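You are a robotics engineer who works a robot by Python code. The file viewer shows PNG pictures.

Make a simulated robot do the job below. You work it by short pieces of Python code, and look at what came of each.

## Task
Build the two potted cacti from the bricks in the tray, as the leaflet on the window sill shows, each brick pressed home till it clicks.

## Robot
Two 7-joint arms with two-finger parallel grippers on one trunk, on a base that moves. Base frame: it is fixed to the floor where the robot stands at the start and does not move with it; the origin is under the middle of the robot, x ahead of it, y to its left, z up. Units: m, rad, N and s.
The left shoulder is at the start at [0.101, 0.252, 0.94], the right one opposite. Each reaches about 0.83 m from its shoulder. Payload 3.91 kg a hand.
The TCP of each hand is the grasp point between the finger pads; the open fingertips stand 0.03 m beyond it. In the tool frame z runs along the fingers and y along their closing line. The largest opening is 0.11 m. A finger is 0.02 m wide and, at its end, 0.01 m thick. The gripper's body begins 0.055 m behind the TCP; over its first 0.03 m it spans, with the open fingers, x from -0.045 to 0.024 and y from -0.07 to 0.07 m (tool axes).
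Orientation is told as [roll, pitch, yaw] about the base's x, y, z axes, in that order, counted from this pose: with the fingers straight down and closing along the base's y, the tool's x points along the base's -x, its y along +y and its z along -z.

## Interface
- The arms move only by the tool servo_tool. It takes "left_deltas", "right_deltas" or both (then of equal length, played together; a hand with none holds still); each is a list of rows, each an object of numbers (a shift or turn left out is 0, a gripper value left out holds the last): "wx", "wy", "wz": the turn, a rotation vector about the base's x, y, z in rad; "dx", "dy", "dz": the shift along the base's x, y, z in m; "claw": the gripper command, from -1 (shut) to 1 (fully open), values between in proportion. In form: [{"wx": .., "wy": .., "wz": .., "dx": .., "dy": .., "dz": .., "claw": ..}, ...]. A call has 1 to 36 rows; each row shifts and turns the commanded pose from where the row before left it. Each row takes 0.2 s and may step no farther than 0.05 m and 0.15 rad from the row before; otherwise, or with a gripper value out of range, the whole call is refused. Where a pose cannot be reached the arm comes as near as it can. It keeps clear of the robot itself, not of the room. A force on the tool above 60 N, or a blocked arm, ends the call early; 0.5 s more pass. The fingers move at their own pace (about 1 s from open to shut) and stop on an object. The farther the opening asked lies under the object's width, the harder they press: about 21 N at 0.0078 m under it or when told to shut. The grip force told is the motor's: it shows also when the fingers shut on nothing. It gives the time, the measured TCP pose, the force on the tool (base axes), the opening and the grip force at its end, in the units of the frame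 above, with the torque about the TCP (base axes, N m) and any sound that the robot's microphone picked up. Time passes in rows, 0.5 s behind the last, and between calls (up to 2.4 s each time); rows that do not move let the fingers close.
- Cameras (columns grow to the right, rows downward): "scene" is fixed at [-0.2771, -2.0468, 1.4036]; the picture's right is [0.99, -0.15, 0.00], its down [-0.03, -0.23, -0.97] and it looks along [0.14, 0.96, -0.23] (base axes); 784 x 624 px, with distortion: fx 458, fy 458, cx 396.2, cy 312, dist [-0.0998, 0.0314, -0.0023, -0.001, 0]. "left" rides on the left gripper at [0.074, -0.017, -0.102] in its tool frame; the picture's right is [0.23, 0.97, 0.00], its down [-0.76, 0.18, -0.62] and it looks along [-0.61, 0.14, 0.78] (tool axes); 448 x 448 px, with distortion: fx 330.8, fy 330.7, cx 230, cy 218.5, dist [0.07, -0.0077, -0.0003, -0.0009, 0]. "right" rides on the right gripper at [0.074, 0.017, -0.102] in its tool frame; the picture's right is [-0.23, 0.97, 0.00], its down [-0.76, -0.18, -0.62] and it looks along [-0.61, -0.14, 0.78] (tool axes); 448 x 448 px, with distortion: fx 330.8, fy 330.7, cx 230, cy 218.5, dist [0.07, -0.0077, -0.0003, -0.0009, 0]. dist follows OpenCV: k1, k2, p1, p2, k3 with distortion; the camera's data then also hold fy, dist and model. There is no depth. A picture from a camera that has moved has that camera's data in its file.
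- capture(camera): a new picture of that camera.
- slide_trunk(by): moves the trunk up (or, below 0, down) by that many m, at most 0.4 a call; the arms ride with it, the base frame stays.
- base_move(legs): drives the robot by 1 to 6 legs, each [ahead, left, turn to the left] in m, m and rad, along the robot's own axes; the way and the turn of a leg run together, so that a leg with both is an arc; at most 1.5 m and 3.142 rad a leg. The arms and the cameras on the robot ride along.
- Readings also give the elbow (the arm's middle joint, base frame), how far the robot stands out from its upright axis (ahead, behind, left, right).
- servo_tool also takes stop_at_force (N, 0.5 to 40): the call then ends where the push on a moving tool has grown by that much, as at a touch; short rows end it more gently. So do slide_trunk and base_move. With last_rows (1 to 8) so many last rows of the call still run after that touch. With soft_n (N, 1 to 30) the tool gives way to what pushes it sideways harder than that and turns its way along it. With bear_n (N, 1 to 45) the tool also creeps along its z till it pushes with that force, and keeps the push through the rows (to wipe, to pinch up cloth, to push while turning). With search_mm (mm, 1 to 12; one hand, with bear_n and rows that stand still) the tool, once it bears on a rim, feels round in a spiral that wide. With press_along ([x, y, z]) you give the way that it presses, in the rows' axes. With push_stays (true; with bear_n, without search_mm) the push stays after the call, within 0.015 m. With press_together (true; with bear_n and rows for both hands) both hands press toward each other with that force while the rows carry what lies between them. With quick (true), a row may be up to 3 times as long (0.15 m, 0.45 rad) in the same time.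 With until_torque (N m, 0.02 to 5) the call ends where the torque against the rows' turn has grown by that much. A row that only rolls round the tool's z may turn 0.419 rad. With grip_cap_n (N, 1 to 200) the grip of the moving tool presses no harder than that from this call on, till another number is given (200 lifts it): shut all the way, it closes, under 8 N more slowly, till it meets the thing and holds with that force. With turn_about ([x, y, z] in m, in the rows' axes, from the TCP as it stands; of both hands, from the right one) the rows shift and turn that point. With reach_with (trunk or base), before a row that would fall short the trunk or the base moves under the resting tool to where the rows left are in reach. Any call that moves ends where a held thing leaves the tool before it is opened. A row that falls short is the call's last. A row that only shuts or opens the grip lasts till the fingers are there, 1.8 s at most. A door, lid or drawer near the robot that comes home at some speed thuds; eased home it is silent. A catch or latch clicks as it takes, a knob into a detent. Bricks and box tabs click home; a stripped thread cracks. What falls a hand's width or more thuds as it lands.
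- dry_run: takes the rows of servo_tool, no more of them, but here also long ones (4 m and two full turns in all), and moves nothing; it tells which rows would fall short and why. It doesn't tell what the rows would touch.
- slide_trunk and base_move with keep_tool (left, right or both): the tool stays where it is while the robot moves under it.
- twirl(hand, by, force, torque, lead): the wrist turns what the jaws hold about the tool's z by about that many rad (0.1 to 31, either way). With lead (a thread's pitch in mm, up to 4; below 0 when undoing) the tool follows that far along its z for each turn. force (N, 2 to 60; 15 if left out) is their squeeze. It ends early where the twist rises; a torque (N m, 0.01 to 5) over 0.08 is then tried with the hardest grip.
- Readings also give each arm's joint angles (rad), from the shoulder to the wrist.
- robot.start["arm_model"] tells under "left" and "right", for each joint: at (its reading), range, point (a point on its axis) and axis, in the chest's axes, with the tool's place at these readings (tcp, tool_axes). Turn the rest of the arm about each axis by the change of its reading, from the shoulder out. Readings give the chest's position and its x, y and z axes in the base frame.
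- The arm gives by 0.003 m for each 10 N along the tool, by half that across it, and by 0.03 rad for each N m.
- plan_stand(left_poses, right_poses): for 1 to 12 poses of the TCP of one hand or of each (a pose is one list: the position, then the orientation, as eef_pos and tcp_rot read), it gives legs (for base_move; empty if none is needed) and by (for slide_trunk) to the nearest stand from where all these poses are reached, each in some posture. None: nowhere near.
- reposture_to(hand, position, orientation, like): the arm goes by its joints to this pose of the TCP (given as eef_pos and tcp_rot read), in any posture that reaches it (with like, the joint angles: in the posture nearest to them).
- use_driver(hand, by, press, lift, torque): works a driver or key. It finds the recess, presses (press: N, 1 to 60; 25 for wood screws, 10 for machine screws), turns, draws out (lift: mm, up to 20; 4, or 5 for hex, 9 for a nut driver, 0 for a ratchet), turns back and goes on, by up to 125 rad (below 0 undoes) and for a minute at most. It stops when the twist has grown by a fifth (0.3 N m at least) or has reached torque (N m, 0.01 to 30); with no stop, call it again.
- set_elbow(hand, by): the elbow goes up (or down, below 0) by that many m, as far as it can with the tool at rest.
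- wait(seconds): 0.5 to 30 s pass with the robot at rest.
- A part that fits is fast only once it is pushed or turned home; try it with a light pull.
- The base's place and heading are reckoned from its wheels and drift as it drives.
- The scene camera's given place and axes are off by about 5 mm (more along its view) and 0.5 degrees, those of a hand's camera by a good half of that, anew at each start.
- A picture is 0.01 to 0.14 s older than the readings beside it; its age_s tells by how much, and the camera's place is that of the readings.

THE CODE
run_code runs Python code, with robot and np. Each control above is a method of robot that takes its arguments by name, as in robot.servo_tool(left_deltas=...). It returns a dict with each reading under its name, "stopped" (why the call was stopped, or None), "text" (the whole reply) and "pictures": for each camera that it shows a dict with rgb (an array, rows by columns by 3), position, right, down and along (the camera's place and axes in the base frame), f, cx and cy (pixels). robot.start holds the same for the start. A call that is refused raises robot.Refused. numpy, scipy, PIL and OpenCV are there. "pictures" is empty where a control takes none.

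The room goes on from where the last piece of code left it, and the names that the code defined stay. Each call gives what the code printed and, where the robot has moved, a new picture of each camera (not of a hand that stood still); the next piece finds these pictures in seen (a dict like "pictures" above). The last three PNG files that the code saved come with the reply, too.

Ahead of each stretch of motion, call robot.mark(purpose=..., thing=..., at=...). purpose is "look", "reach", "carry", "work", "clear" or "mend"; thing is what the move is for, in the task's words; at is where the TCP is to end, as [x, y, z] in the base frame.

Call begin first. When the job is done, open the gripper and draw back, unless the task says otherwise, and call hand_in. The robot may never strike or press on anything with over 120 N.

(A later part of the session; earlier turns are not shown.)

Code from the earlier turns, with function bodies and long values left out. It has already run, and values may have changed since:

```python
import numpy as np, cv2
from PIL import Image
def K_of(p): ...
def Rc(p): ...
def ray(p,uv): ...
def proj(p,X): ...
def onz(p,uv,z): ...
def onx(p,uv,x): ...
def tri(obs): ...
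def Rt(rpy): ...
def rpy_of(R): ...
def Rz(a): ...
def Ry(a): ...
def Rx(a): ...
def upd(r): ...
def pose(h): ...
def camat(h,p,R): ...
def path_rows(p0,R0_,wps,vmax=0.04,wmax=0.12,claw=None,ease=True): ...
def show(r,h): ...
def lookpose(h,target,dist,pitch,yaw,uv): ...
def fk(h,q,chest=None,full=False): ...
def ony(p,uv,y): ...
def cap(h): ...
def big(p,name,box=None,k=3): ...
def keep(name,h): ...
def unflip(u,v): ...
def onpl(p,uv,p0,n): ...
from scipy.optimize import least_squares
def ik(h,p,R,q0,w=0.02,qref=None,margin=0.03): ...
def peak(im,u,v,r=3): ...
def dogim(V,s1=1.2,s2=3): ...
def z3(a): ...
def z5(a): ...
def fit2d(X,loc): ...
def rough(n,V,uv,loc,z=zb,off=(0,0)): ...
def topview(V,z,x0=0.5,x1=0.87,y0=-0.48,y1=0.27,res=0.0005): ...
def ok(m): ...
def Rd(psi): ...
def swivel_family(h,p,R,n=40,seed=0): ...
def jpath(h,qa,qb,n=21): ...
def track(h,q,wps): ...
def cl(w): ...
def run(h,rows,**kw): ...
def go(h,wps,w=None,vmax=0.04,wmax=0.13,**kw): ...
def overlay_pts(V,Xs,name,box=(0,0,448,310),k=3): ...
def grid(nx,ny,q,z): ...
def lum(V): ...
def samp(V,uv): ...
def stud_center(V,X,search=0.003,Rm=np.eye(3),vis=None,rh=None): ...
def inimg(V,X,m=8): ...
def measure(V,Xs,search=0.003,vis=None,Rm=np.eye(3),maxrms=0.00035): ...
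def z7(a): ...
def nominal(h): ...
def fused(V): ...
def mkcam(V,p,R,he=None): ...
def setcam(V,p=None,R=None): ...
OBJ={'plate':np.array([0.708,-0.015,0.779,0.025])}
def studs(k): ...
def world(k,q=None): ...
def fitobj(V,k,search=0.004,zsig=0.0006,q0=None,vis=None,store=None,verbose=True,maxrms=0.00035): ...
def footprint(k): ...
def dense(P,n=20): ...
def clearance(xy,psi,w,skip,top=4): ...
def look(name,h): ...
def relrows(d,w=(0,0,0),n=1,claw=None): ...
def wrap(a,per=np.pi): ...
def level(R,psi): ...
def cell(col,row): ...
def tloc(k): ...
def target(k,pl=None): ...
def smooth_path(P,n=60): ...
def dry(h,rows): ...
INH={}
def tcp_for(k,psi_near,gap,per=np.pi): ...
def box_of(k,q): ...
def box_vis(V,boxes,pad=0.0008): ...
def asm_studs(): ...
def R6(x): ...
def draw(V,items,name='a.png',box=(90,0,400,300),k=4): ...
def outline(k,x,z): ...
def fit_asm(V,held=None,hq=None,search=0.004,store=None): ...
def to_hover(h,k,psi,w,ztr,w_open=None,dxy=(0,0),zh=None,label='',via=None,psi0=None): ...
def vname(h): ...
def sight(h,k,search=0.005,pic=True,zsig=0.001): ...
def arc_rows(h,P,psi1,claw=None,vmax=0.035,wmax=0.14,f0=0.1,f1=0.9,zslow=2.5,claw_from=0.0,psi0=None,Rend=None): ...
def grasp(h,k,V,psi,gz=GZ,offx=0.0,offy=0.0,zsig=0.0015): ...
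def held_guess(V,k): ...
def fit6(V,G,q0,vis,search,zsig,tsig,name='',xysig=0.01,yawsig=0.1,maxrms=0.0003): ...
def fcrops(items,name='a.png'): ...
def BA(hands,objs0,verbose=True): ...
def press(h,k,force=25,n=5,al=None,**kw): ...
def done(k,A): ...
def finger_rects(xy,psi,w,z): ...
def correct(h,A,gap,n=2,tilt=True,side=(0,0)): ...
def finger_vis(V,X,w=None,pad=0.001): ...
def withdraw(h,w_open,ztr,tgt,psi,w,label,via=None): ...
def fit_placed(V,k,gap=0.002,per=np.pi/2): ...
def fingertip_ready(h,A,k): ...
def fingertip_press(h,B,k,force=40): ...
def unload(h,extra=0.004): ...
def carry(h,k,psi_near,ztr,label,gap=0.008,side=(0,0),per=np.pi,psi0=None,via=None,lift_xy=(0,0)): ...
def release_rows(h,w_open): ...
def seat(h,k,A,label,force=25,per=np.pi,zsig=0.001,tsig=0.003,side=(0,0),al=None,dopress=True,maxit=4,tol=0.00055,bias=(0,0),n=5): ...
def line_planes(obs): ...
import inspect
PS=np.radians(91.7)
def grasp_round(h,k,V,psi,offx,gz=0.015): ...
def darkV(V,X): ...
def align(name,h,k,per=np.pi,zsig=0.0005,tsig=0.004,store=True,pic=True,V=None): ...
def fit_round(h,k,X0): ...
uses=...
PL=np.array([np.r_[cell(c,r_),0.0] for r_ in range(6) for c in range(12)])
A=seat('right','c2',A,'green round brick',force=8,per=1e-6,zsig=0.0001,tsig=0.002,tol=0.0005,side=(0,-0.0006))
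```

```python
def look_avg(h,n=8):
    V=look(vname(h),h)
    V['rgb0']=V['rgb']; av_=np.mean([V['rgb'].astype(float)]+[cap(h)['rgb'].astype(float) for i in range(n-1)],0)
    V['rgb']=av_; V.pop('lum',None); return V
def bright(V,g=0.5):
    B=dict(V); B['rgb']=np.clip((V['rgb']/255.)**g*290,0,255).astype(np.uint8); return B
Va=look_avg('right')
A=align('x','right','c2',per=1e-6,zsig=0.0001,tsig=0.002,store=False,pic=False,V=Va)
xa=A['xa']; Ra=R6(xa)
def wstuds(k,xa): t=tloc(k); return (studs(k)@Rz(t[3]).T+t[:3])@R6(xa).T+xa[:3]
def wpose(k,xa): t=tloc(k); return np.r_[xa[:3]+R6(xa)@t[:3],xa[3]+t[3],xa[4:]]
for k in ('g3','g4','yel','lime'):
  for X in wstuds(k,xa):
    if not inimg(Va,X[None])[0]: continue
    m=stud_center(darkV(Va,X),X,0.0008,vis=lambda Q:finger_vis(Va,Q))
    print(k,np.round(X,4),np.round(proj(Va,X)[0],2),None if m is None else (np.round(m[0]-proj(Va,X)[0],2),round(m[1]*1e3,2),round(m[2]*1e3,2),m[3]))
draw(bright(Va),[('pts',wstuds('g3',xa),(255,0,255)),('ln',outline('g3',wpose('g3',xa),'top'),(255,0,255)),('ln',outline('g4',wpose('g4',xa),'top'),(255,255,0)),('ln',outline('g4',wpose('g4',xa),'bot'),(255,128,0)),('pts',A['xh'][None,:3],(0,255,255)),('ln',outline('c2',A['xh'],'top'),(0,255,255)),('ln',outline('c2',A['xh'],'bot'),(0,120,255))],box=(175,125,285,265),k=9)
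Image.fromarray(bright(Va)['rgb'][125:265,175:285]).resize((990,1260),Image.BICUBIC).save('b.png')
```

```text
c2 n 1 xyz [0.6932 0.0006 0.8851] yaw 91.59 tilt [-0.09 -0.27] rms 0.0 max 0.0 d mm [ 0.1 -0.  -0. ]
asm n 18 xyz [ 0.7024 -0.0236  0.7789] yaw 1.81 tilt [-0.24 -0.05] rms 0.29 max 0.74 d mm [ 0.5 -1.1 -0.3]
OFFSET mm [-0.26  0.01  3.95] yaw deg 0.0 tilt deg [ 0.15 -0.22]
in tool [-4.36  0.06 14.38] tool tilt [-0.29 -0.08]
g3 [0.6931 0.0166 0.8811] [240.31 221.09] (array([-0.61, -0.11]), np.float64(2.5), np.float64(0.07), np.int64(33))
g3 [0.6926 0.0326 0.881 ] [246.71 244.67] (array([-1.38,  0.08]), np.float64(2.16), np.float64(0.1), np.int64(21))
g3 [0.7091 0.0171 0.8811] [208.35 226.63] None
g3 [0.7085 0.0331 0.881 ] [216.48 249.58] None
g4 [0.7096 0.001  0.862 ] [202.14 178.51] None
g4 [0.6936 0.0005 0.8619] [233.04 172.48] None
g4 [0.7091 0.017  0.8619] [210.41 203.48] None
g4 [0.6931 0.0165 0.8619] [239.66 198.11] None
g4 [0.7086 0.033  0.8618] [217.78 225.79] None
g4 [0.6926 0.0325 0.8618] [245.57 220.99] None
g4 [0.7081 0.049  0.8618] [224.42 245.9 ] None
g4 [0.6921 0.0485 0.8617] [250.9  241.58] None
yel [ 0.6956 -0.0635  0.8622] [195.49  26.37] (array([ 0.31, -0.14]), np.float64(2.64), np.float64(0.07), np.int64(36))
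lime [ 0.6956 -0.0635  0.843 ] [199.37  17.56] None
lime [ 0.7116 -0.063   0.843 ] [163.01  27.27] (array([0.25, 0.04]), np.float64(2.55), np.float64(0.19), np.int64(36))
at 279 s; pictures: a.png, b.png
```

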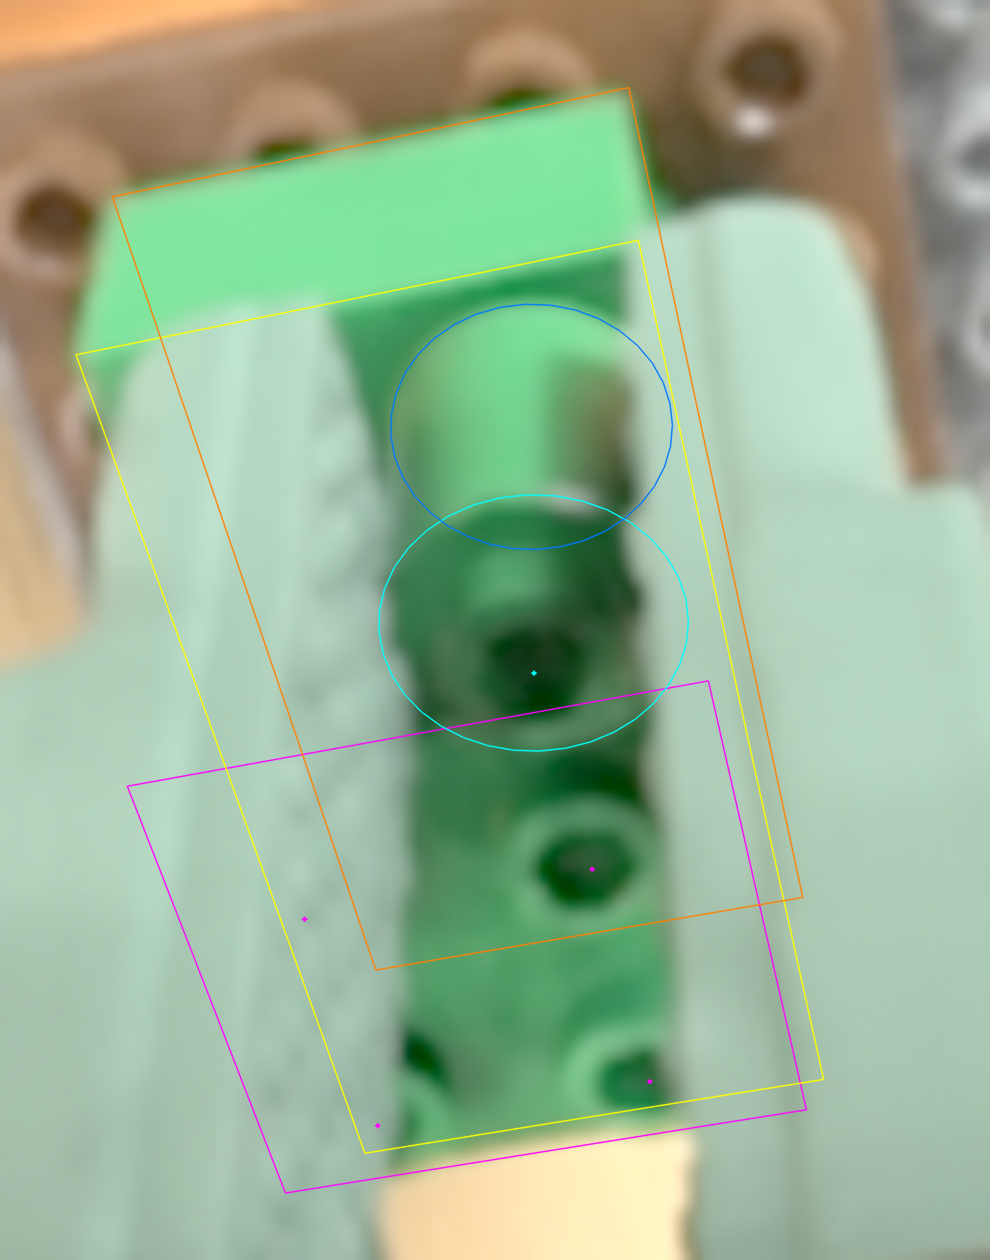

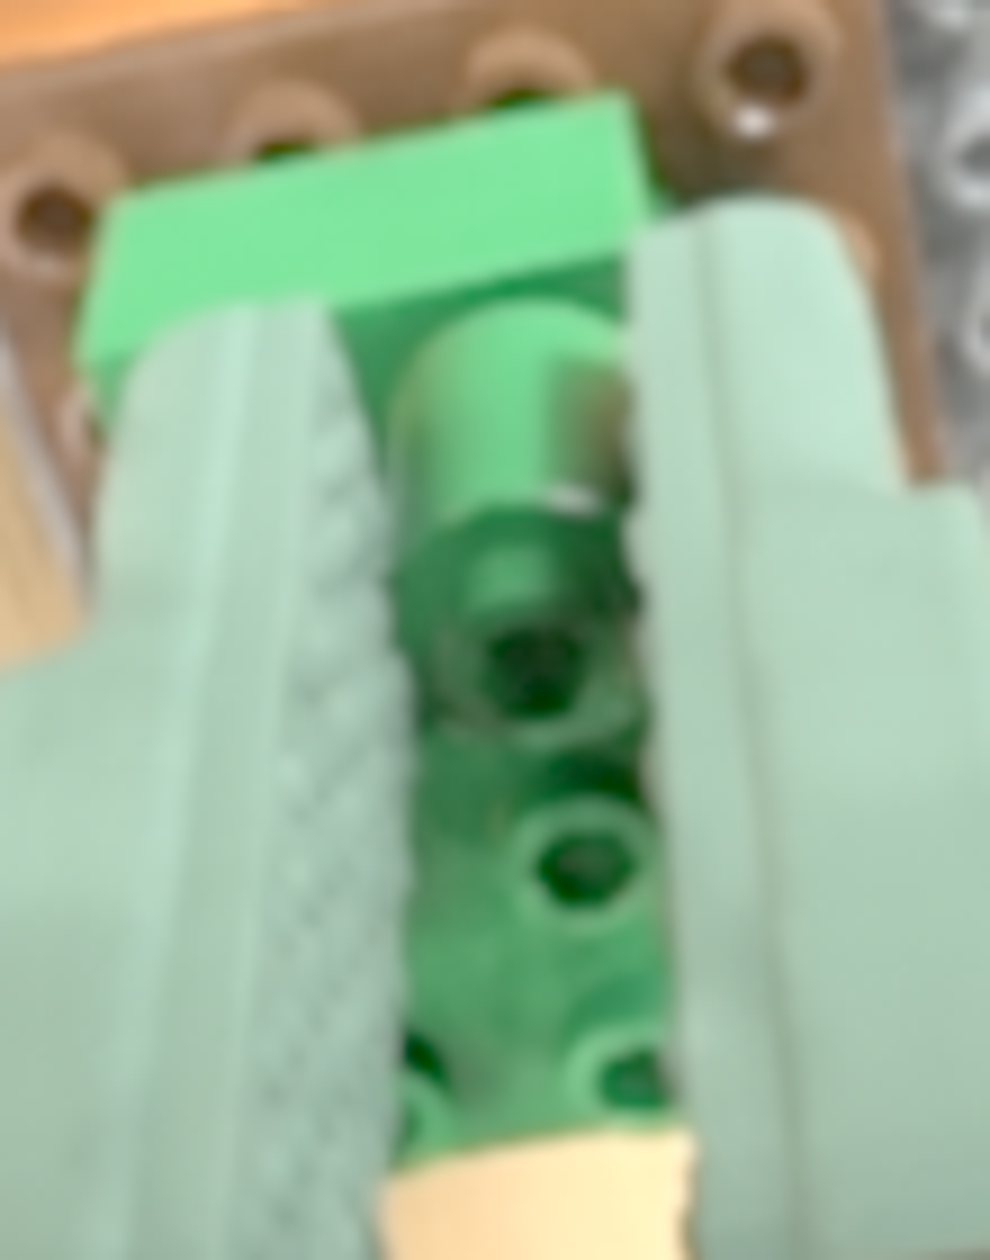

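```python
def al_local(h,k,ref,pic=False,n=3):
    V=look_avg(h,n)
    A=align('x',h,k,per=1e-6,zsig=0.0001,tsig=0.002,store=False,pic=False,V=V); xa=A['xa']; ds=[]
    for X in wstuds(ref,xa):
        if not (inimg(V,X[None])[0] and finger_vis(V,X[None])[0]): continue
        m=stud_center(darkV(V,X),X,0.0008,vis=lambda Q:finger_vis(V,Q))
        if m is None or m[3]<30 or m[2]>0.00016: continue
        o=least_squares(lambda x:proj(V,X+np.r_[x,0])[0]-m[0],[0,0],x_scale=1e-3); ds.append(o.x)
    if ds: A['d']=A['d']-np.r_[np.mean(ds,0),0]
    print('local',np.round(np.array(ds)*1e3,2).tolist(),'=> OFFSET',np.round(A['d']*1e3,2))
    if pic:
        draw(bright(V,0.7),[('pts',wstuds(ref,xa),(255,0,255)),('pts',A['xh'][None,:3],(0,255,255)),('ln',outline(k,A['xh'],'bot'),(0,120,255)),('ln',outline(k,wpose(k,xa),'bot'),(255,255,0))],box=(150,100,310,280),k=6)
    return A
al=lambda pic=False: al_local('right','c2','g3',pic)
A=al()
A=seat('right','c2',A,'green round brick',force=8,al=al,tol=0.00035)
print(A.get('click'))
```

```text
c2 n 1 xyz [0.6932 0.0005 0.8851] yaw 91.59 tilt [-0.09 -0.27] rms 0.0 max 0.0 d mm [ 0.1 -0.1 -0. ]
asm n 18 xyz [ 0.7024 -0.0236  0.7788] yaw 1.79 tilt [-0.23 -0.04] rms 0.27 max 0.64 d mm [ 0.5 -1.1 -0.4]
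OFFSET mm [-0.25 -0.02  3.97] yaw deg 0.0 tilt deg [ 0.15 -0.24]
in tool [-4.33  0.02 14.38] tool tilt [-0.29 -0.08]
local [[0.23, -0.11]] => OFFSET [-0.48  0.08  3.97]
step mm [ 0.41 -0.07  2.16]
right t 279.9 pos [0.6924, -0.0037, 0.8995] rot [-0.002, 0.001, 1.598] F [0.1, 0.3, 3.2] T [-0.02, 0.01, 0.01] w 0.0143 g 21.2 q [1.871, 0.086, -1.422, 1.553, 1.368, -1.696, -0.162] stop None
c2 n 1 xyz [0.6933 0.0006 0.8852] yaw 91.59 tilt [-0.19 -0.16] rms 0.0 max 0.0 d mm [ 0.1 -0.1 -0. ]
asm n 18 xyz [ 0.7024 -0.0235  0.7789] yaw 1.78 tilt [-0.23 -0.05] rms 0.27 max 0.57 d mm [ 0.5 -1.  -0.3]
OFFSET mm [-0.3  -0.03  3.99] yaw deg 0.0 tilt deg [ 0.04 -0.11]
in tool [-4.3   0.06 14.38] tool tilt [-0.17  0.02]
local [[0.24, -0.11]] => OFFSET [-0.54  0.07  3.99]
step mm [ 0.46 -0.06  0.97]
right t 280.7 pos [0.6936, -0.0036, 0.9005] rot [-0.002, 0.001, 1.595] F [-0.2, -0.5, -0.6] T [0.0, 0.0, 0.03] w 0.0143 g 21.2 q [1.871, 0.086, -1.421, 1.55, 1.368, -1.696, -0.166] stop None
c2 n 1 xyz [0.6935 0.0009 0.886 ] yaw 91.47 tilt [-0.28 -0.09] rms 0.0 max 0.0 d mm [ 0.1 -0.   0. ]
asm n 18 xyz [ 0.7017 -0.0232  0.7799] yaw 1.65 tilt [-0.33 -0.04] rms 0.33 max 0.63 d mm [-0.2 -0.7  0.7]
OFFSET mm [ 0.55 -0.26  3.85] yaw deg 0.0 tilt deg [ 0.05 -0.05]
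in tool [-4.37  0.   14.38] tool tilt [-0.1   0.11]
local [] => OFFSET [ 0.56 -0.25  3.85]
step mm [-0.47  0.21 -0.05]
right t 281.2 pos [0.6922, -0.0024, 0.8994] rot [-0.003, 0.0, 1.597] F [0.2, 0.0, 0.4] T [-0.02, 0.02, 0.01] w 0.0143 g 20.7 q [1.871, 0.086, -1.421, 1.553, 1.368, -1.698, -0.162] stop None
c2 n 1 xyz [0.6927 0.0015 0.8856] yaw 91.54 tilt [-0.2  -0.17] rms 0.0 max 0.0 d mm [ 0.  -0.1 -0. ]
asm n 18 xyz [ 0.702  -0.0227  0.7792] yaw 1.75 tilt [-0.23 -0.08] rms 0.3 max 0.79 d mm [ 0.  -0.2 -0. ]
OFFSET mm [-0.37  0.04  4.08] yaw deg 0.0 tilt deg [ 0.03 -0.09]
in tool [-4.28  0.11 14.38] tool tilt [-0.19  0.02]
local [[0.31, -0.16]] => OFFSET [-0.68  0.19  4.08]
step mm [ 0.58 -0.16 -0.28]
right t 281.9 pos [0.694, -0.0038, 0.9002] rot [-0.002, 0.0, 1.595] F [0.4, 0.4, -0.4] T [0.02, -0.01, -0.01] w 0.0143 g 20.5 q [1.871, 0.086, -1.421, 1.55, 1.368, -1.696, -0.166] stop None
c2 n 1 xyz [ 0.6935 -0.0001  0.8857] yaw 91.42 tilt [-0.21 -0.09] rms 0.0 max 0.0 d mm [ 0.1 -0.1 -0. ]
asm n 18 xyz [ 0.7016 -0.024   0.7796] yaw 1.62 tilt [-0.26 -0.04] rms 0.31 max 0.59 d mm [-0.3 -1.5  0.4]
OFFSET mm [ 0.6  -0.35  3.86] yaw deg 0.0 tilt deg [ 0.05 -0.05]
in tool [-4.32  0.05 14.38] tool tilt [-0.1   0.04]
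local [] => OFFSET [ 0.61 -0.33  3.86]
not pressed
None
at 282 s; pictures: scene
```

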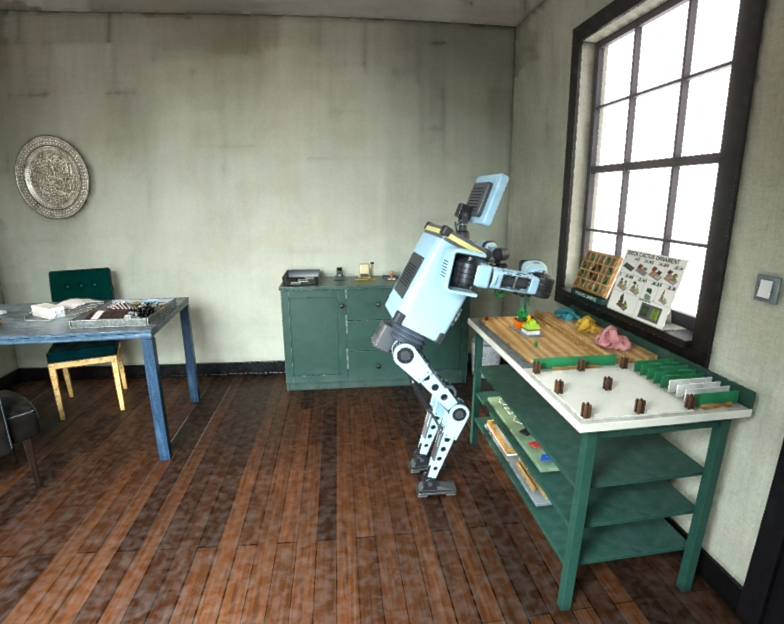

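```python
A=press('right','c2',force=8,al=al)
print(A['click'])
```

```text
right t 283.1 pos [0.6935, -0.0021, 0.895] rot [-0.003, 0.0, 1.595] F [-1.3, -1.4, 7.9] T [-0.02, 0.07, 0.0] w 0.0143 g 21.5 q [1.862, 0.086, -1.426, 1.546, 1.36, -1.689, -0.168] stop None
  >> heard: click
c2 n 1 xyz [0.6936 0.0015 0.8814] yaw 91.44 tilt [-0.15 -0.18] rms 0.0 max 0.0 d mm [ 0.1 -0.  -0. ]
asm n 18 xyz [ 0.702  -0.023   0.7795] yaw 1.62 tilt [-0.28 -0.09] rms 0.39 max 0.99 d mm [ 0.1 -0.5  0.3]
OFFSET mm [ 0.48  0.25 -0.29] yaw deg 0.0 tilt deg [ 0.14 -0.09]
in tool [-4.38  0.09 14.38] tool tilt [-0.2  -0.03]
local [] => OFFSET [ 0.48  0.27 -0.29]
True
at 283 s; pictures: scene, right, a.png
```

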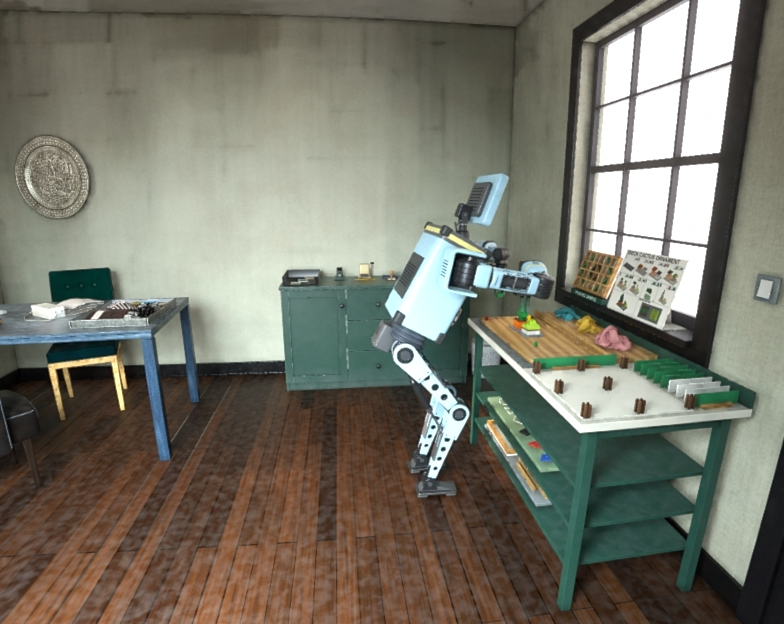

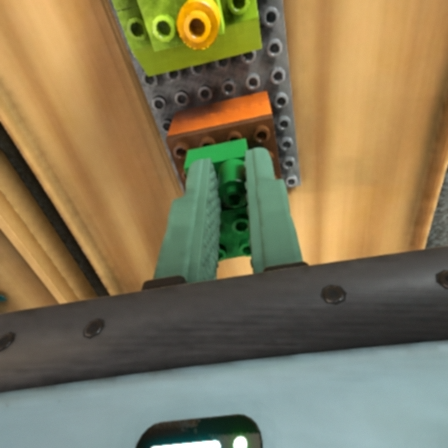

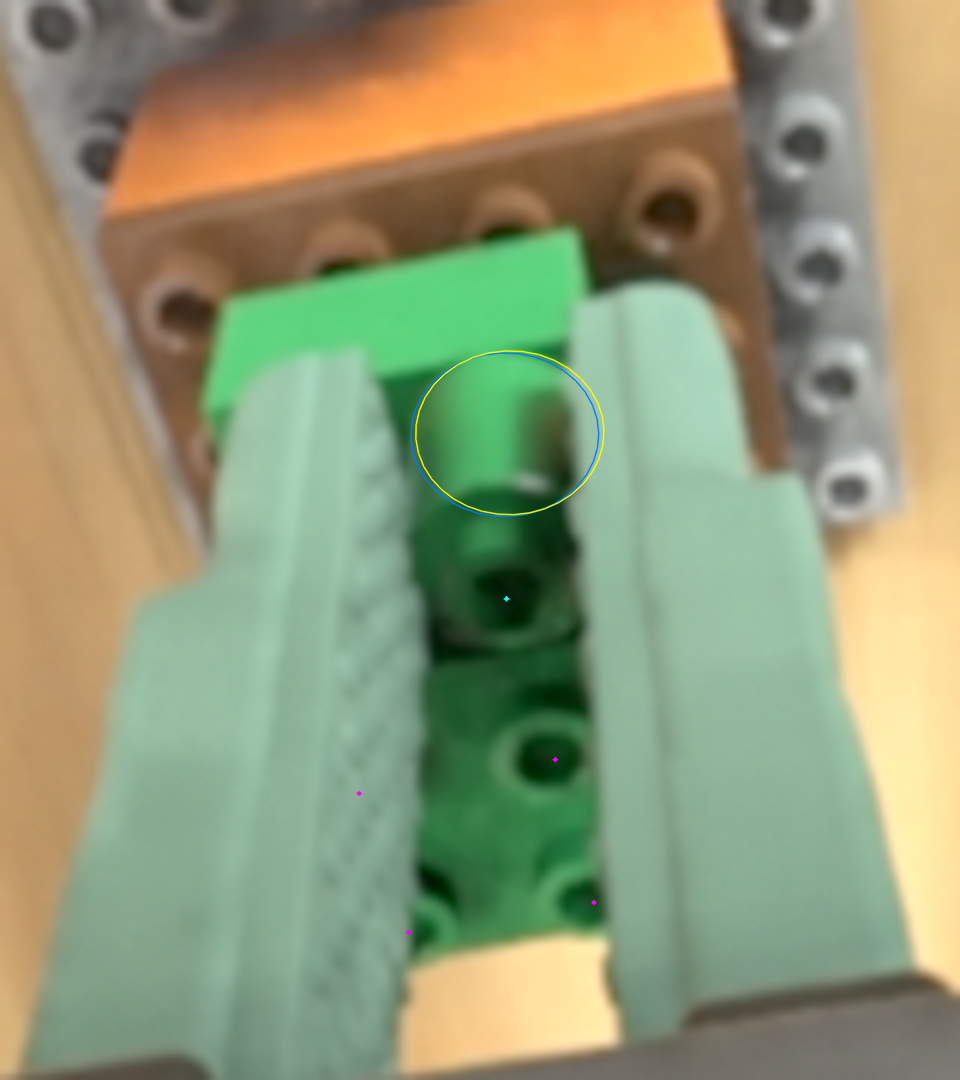

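```python
done('c2',A)
r=to_hover('right','c1',PS,0.028,0.915,w_open=0.028,dxy=(0,0.0045),label='green round brick')
VR=sight('right','c1',zsig=0.0001)
```

```text
right t 284.0 pos [0.6935, -0.0054, 0.8961] rot [-0.003, 0.0, 1.595] F [-0.5, -0.1, -0.6] T [0.03, 0.03, -0.01] w 0.0283 g 0.0 q [1.862, 0.089, -1.424, 1.552, 1.361, -1.693, -0.168] stop None
rows 11
right t 286.6 pos [0.6448, -0.2446, 0.827] rot [-0.004, 0.008, 1.606] F [-0.3, 0.5, 0.3] T [0.04, 0.0, 0.02] w 0.0283 g 0.1 q [1.688, 0.827, -1.447, 2.107, 1.265, -1.569, -0.346] stop None
c1 n 1 xyz [ 0.645  -0.2515  0.792 ] yaw -0.0 rms 0.0 max 0.0 moved mm [ 0.1 -0.1  0. ]
in tool [ 6.48  0.58 35.54] yaw -2.02 tool tilt [-0.17  0.43]
at 287 s; pictures: scene, right, a.png
```

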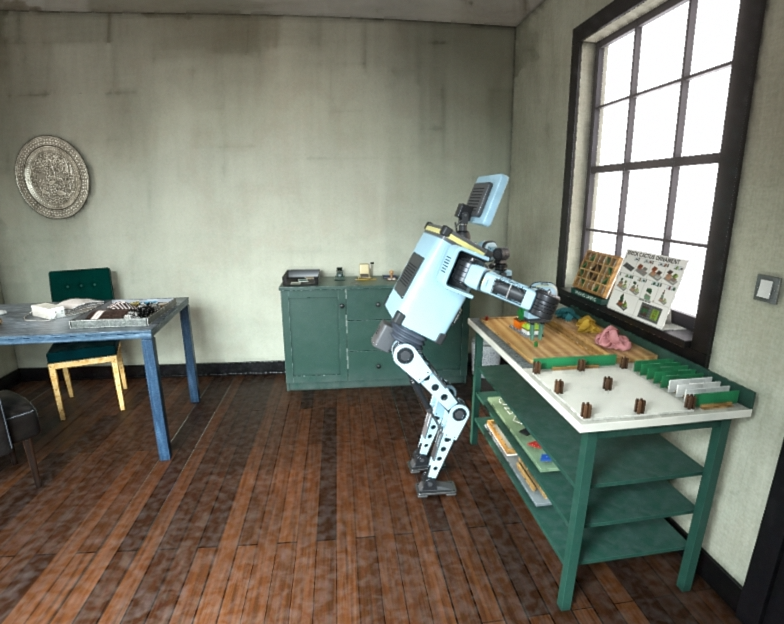

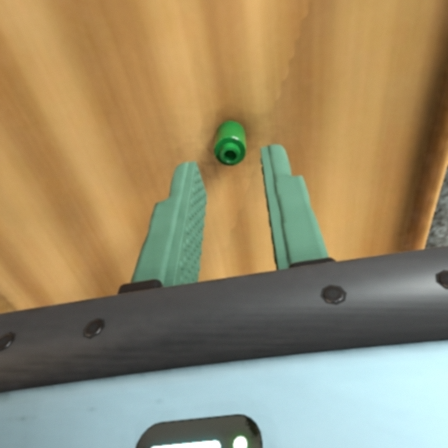

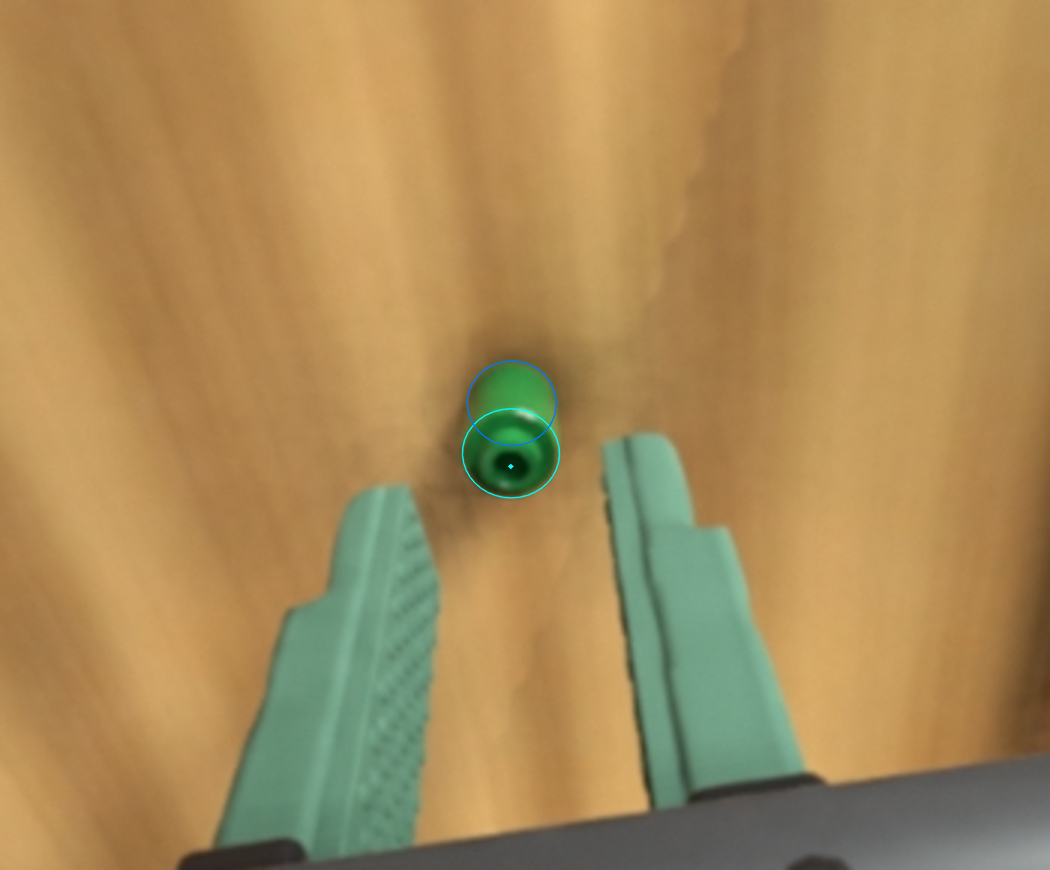

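```python
def grasp_round(h,k,V,psi,offx,gz,label,lo=None,hi=None):
    p,R=V['tcp']; q=OBJ[k].copy(); tg=q[:3]-Rd(psi)@[offx,0,gz]
    robot.mark(purpose='reach',thing=label,at=[float(v) for v in tg])
    d=tg-p; w=level(R,psi); print('step',np.round(d*1e3,1),np.round(np.degrees(w),2))
    r=run(h,relrows(d*[1,1,0.2],w,1)+relrows(d*[0,0,0.8],n=3),stop_at_force=6)
    if r['stopped'] is not None: return None
    V=look(vname(h),h); p,R=V['tcp']; q2=fitobj(darkV(V,q[:3]),k,0.003,zsig=0.00005,q0=np.r_[q[:2],0.7919,0.0])
    t=R.T@(q2[:3]-p); print('before closing',np.round(t*1e3,2))
    if lo is not None and not lo<=t[0]<=hi: print('off; not closed'); return None
    r=run(h,[dict(claw=-1.0)])
    p,R=pose(h); X0=p+R@np.r_[t[0],0,t[2]]; X0[2]=0.7919
    return fit_round(h,k,X0)
V=grasp_round('right','c1',VR,PS,0.0043,0.015,'green round brick',0.0028,0.0062)
```

```text
step [ -0.4  -2.5 -20.5] [ 0.42  0.18 -0.32]
right t 288.0 pos [0.6433, -0.2458, 0.807] rot [0.002, -0.003, 1.596] F [0.1, 0.0, -0.5] T [0.02, -0.03, -0.03] w 0.0283 g 0.0 q [1.648, 0.831, -1.461, 2.084, 1.232, -1.529, -0.358] stop None
c1 n 1 xyz [ 0.6446 -0.2508  0.7919] yaw 0.0 rms 0.0 max 0.0 moved mm [-0.4  0.7  0. ]
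before closing [ 4.6  -0.69 16.01]
right t 288.5 pos [0.6436, -0.2457, 0.807] rot [0.002, -0.003, 1.596] F [0.5, 0.0, -0.2] T [-0.03, -0.01, 0.02] w 0.0148 g 21.2 q [1.648, 0.831, -1.461, 2.084, 1.232, -1.529, -0.358] stop None
c1 n 1 xyz [ 0.6439 -0.2507  0.7919] yaw 0.0 rms 0.0 max 0.0 moved mm [ 0.2 -0.4  0. ]
in hand [ 4.55  0.37 15.96]
at 289 s; pictures: scene, right, b.png
```

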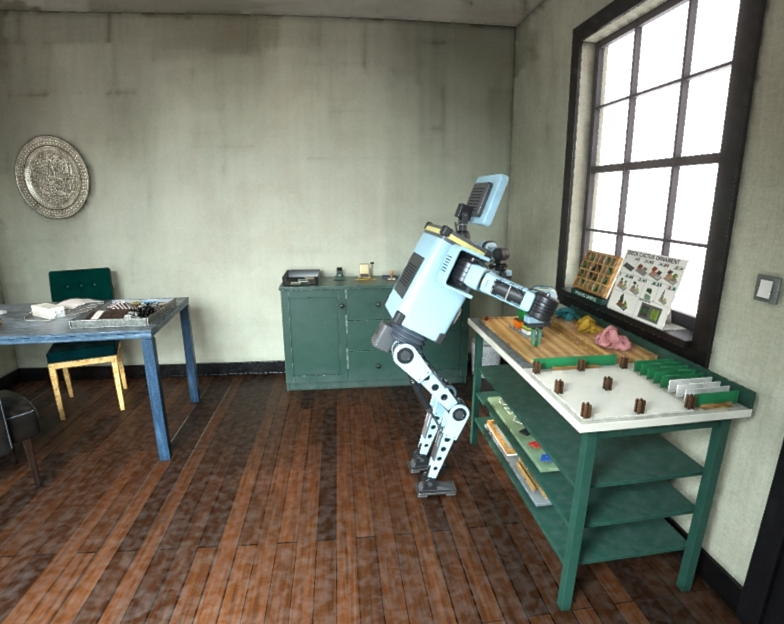

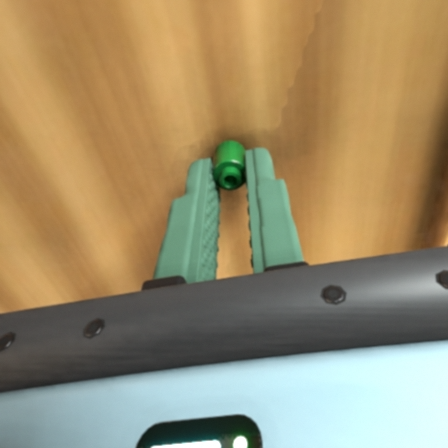

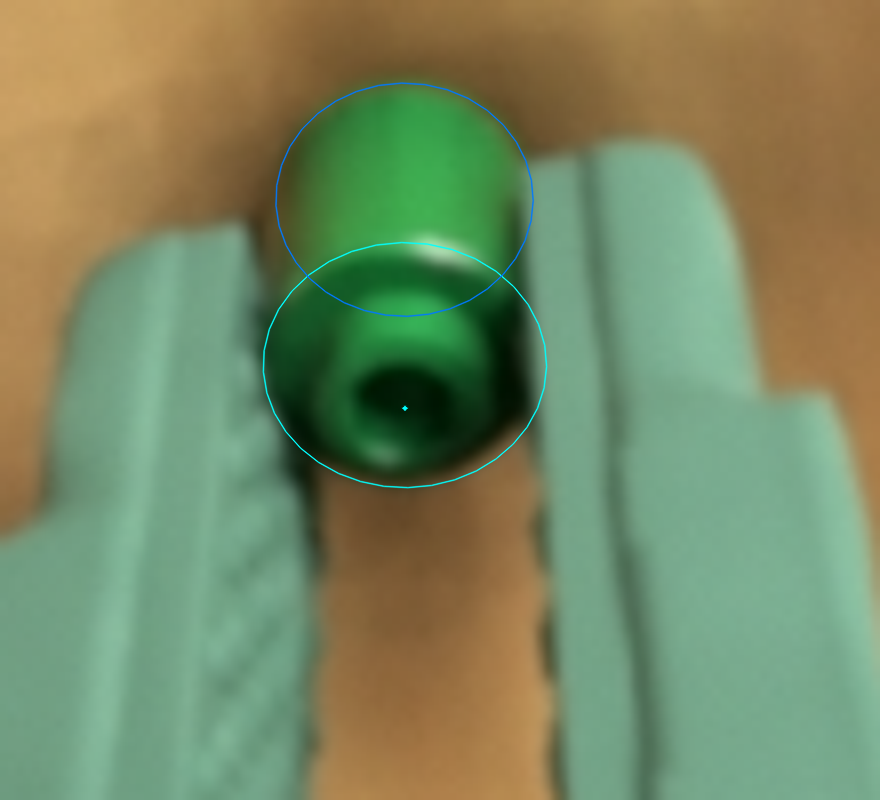

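```python
pt,psi=tcp_for('c1',PS,0.008,1e-6); pt=pt+[0,0.0055,0]; p0=pose('right')[0]
P=[[p0[0],p0[1]+0.01,0.90],[0.675,-0.06,0.938],[pt[0],pt[1]+0.006,0.938],pt]
rows=arc_rows('right',P,psi,f0=0.1,f1=0.8)
C=p0+np.cumsum([[r_['dx'],r_['dy'],r_['dz']] for r_ in rows],0)
print(np.round(C[-9:]+Rd(psi)@INH['c1'][0]-[0,0,0.0232],4), target('g3'))
```

```text
[[ 0.6683 -0.1008  0.891 ]
 [ 0.6735 -0.0713  0.8969]
 [ 0.6783 -0.0388  0.8988]
 [ 0.6829 -0.0057  0.8988]
 [ 0.6875  0.0274  0.8988]
 [ 0.6914  0.0553  0.8943]
 [ 0.692   0.057   0.8811]
 [ 0.692   0.0551  0.8711]
 [ 0.692   0.0543  0.8664]] [0.7007 0.025  0.8816 0.0283]
at 289 s; pictures: none, as the robot has not moved
```

```python
assert dry('right',rows)
robot.mark(purpose='carry',thing='green round brick onto the left end of the green 2x4',at=[float(v) for v in tcp_for('c1',PS,0,1e-6)[0]])
r=run('right',rows)
al=lambda pic=False: al_local('right','c1','g3',pic)
A=al(True)
```

```text
right t 292.9 pos [0.6945, 0.0565, 0.9073] rot [-0.002, -0.001, 1.606] F [0.3, -0.6, -0.6] T [-0.04, 0.0, 0.0] w 0.0148 g 20.6 q [1.909, -0.096, -1.436, 1.349, 1.382, -1.679, -0.185] stop None
c1 n 1 xyz [0.6942 0.0511 0.8916] yaw 91.97 tilt [-0.24 -0.22] rms 0.0 max 0.0 d mm [0. 0. 0.]
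asm n 13 xyz [ 0.7024 -0.0243  0.7798] yaw 1.73 tilt [-0.12  0.06] rms 0.17 max 0.45 d mm [ 0.4 -1.3  0.6]
OFFSET mm [2.05 3.38 9.55] yaw deg 0.0 tilt deg [-0.11 -0.28]
in tool [ 4.54  0.37 15.96] tool tilt [-0.02  0.03]
local [[-0.05, -0.02], [-0.01, -0.0], [0.02, 0.09], [-0.06, 0.09]] => OFFSET [1.97 3.4  9.55]
at 293 s; pictures: scene, right, a.png
```

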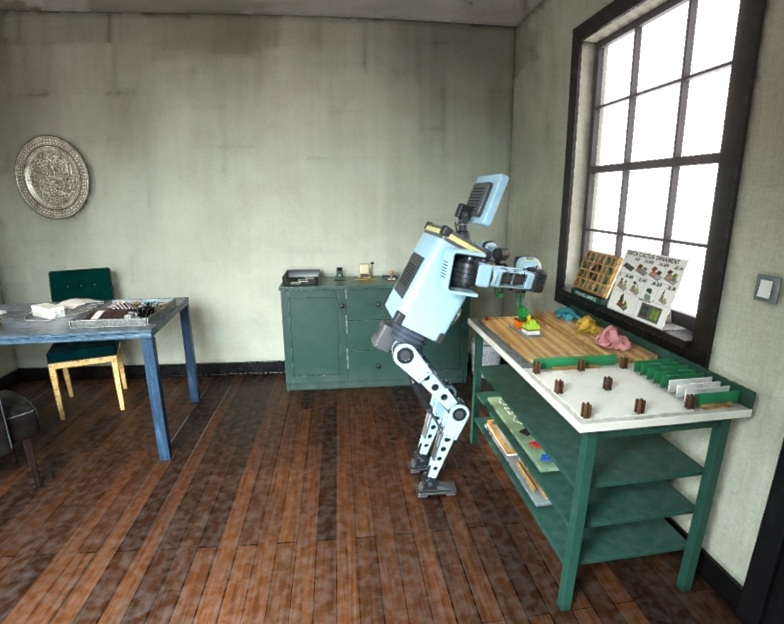

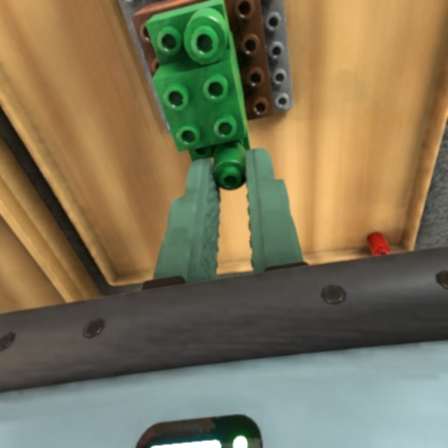

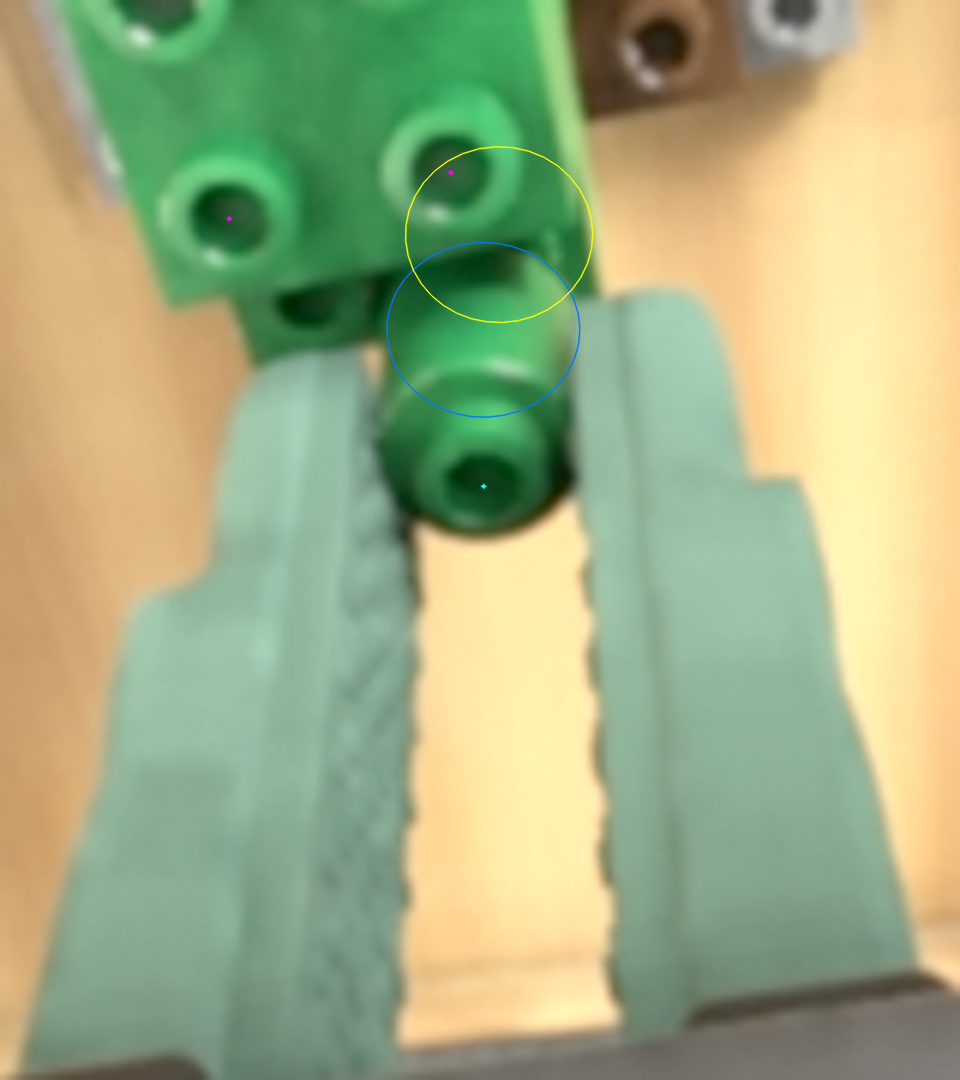

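```python
A=seat('right','c1',A,'green round brick',force=8,al=al,tol=0.0005,side=(0,0.0004),maxit=3)
print(A.get('click'))
```

```text
step mm [-1.97 -3.01 -5.45]
right t 293.9 pos [0.6914, 0.0542, 0.9009] rot [-0.001, -0.001, 1.606] F [0.0, -0.1, 0.5] T [-0.02, 0.01, 0.01] w 0.0148 g 21.0 q [1.897, -0.086, -1.443, 1.37, 1.375, -1.674, -0.176] stop None
c1 n 1 xyz [0.6909 0.0493 0.8851] yaw 91.99 tilt [-0.18 -0.24] rms 0.0 max 0.0 d mm [0. 0. 0.]
asm n 14 xyz [ 0.702  -0.0237  0.7791] yaw 1.6 tilt [-0.15  0.09] rms 0.17 max 0.25 d mm [-0.1 -0.7 -0.1]
OFFSET mm [-1.13  0.94  3.75] yaw deg 0.0 tilt deg [-0.03 -0.33]
in tool [ 4.54  0.35 15.96] tool tilt [-0.04 -0.02]
local [[-0.07, -0.03], [-0.01, -0.02], [-0.03, 0.08], [-0.03, 0.08]] => OFFSET [-1.12  0.88  3.75]
step mm [ 0.95 -0.75  0.05]
right t 294.5 pos [0.6923, 0.0526, 0.9013] rot [-0.001, -0.001, 1.606] F [-0.6, -0.7, 0.1] T [0.02, 0.03, -0.01] w 0.0148 g 20.9 q [1.897, -0.084, -1.443, 1.367, 1.375, -1.674, -0.18] stop None
c1 n 1 xyz [0.6918 0.0482 0.8858] yaw 92.01 tilt [-0.19 -0.24] rms 0.0 max 0.0 d mm [ 0. -0. -0.]
asm n 14 xyz [ 0.7017 -0.0237  0.7798] yaw 1.72 tilt [-0.13  0.07] rms 0.17 max 0.32 d mm [-0.3 -0.7  0.6]
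OFFSET mm [ 0.27 -0.06  3.74] yaw deg 0.0 tilt deg [-0.05 -0.31]
in tool [ 4.58  0.33 15.96] tool tilt [-0.05 -0.02]
local [[-0.05, 0.0], [-0.1, -0.08], [0.03, 0.05], [-0.03, 0.06]] => OFFSET [ 0.3  -0.06  3.74]
right t 295.7 pos [0.6924, 0.0529, 0.8964] rot [-0.002, -0.001, 1.606] F [0.3, -1.6, 8.4] T [-0.12, 0.05, 0.04] w 0.0148 g 21.3 q [1.89, -0.086, -1.447, 1.363, 1.368, -1.669, -0.182] stop None
  >> heard: click
c1 n 1 xyz [0.6919 0.0483 0.8812] yaw 91.98 tilt [-0.22 -0.26] rms 0.0 max 0.0 d mm [ 0. -0. -0.]
asm n 14 xyz [ 0.7019 -0.0242  0.7796] yaw 1.59 tilt [-0.24  0.03] rms 0.18 max 0.42 d mm [-0.1 -1.2  0.4]
OFFSET mm [-0.02  0.35 -0.5 ] yaw deg 0.0 tilt deg [ 0.03 -0.29]
in tool [ 4.58  0.37 15.96] tool tilt [-0.06  0.02]
local [[-0.02, 0.02], [-0.12, -0.01], [-0.01, 0.05], [-0.04, 0.07]] => OFFSET [ 0.01  0.32 -0.5 ]
True
at 296 s; pictures: scene, right, a.png
```

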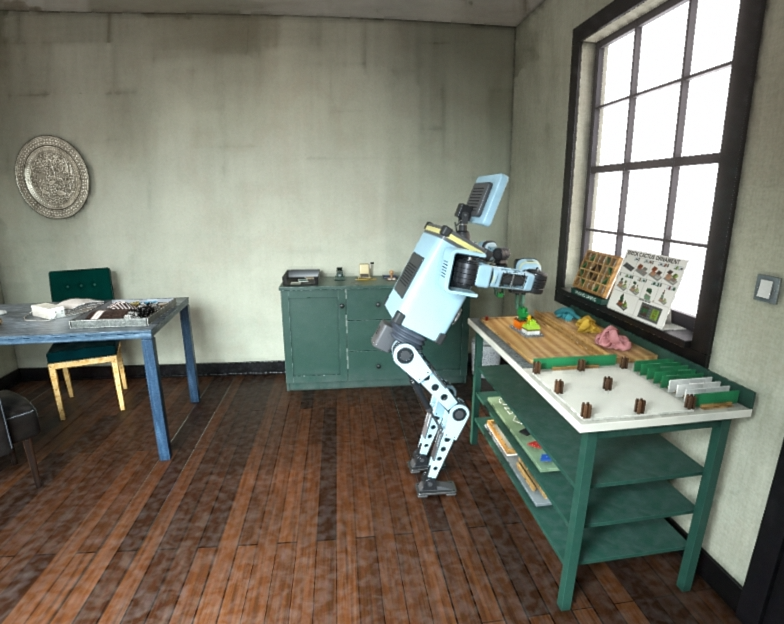

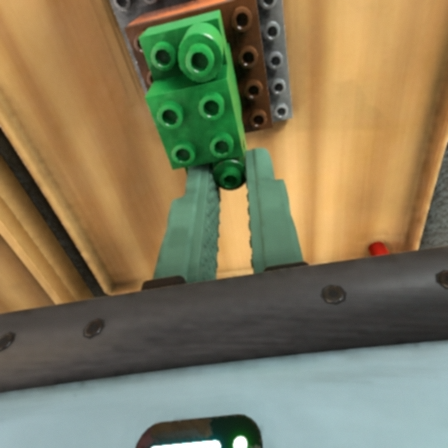

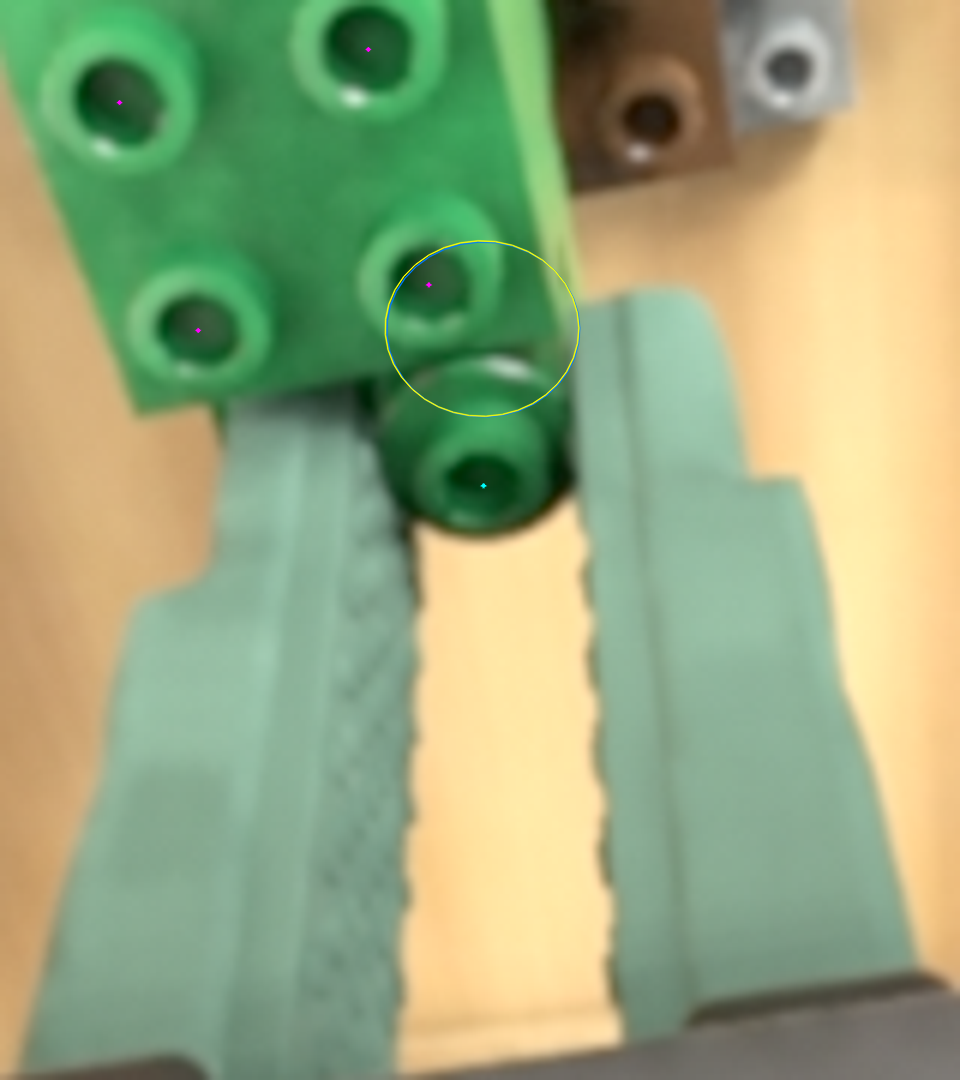

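```python
done('c1',A)
h='right'; tgt=np.array([0.58,-0.28,0.98])
robot.mark(purpose='clear',thing='the green round brick just pressed home',at=[float(v) for v in tgt])
run(h,release_rows(h,0.028)); p0=pose(h)[0]
P=[[p0[0],p0[1]+0.004,0.945],[0.66,-0.06,0.965],tgt]
rows=arc_rows(h,P,np.radians(60),claw=1.0,f0=0.3,f1=1.0,claw_from=0.35,vmax=0.042)
C=p0+np.cumsum([[r_['dx'],r_['dy'],r_['dz']] for r_ in rows],0); print(np.round(C[:6],4),len(rows))
assert C[C[:,2]<0.918][:,1].min()>=p0[1]-0.0002
assert dry(h,rows); r=run(h,rows)
```

```text
right t 296.6 pos [0.6923, 0.0525, 0.8965] rot [-0.001, -0.001, 1.606] F [-1.2, 0.2, 0.0] T [-0.01, -0.03, -0.02] w 0.0278 g 0.1 q [1.89, -0.084, -1.445, 1.367, 1.368, -1.67, -0.182] stop None
[[ 0.6923  0.0533  0.9064]
 [ 0.6923  0.0547  0.9228]
 [ 0.6913  0.0522  0.9392]
 [ 0.6839  0.0261  0.9502]
 [ 0.6737 -0.0106  0.9565]
 [ 0.6635 -0.0473  0.9628]] 13
right t 299.7 pos [0.5829, -0.2817, 0.9791] rot [0.0, 0.001, 1.043] F [-0.2, -0.3, 0.1] T [-0.05, 0.04, -0.06] w 0.1103 g 0.2 q [2.004, 1.019, -1.307, 2.375, 1.705, -1.742, 0.316] stop None
at 300 s; pictures: scene, right
```

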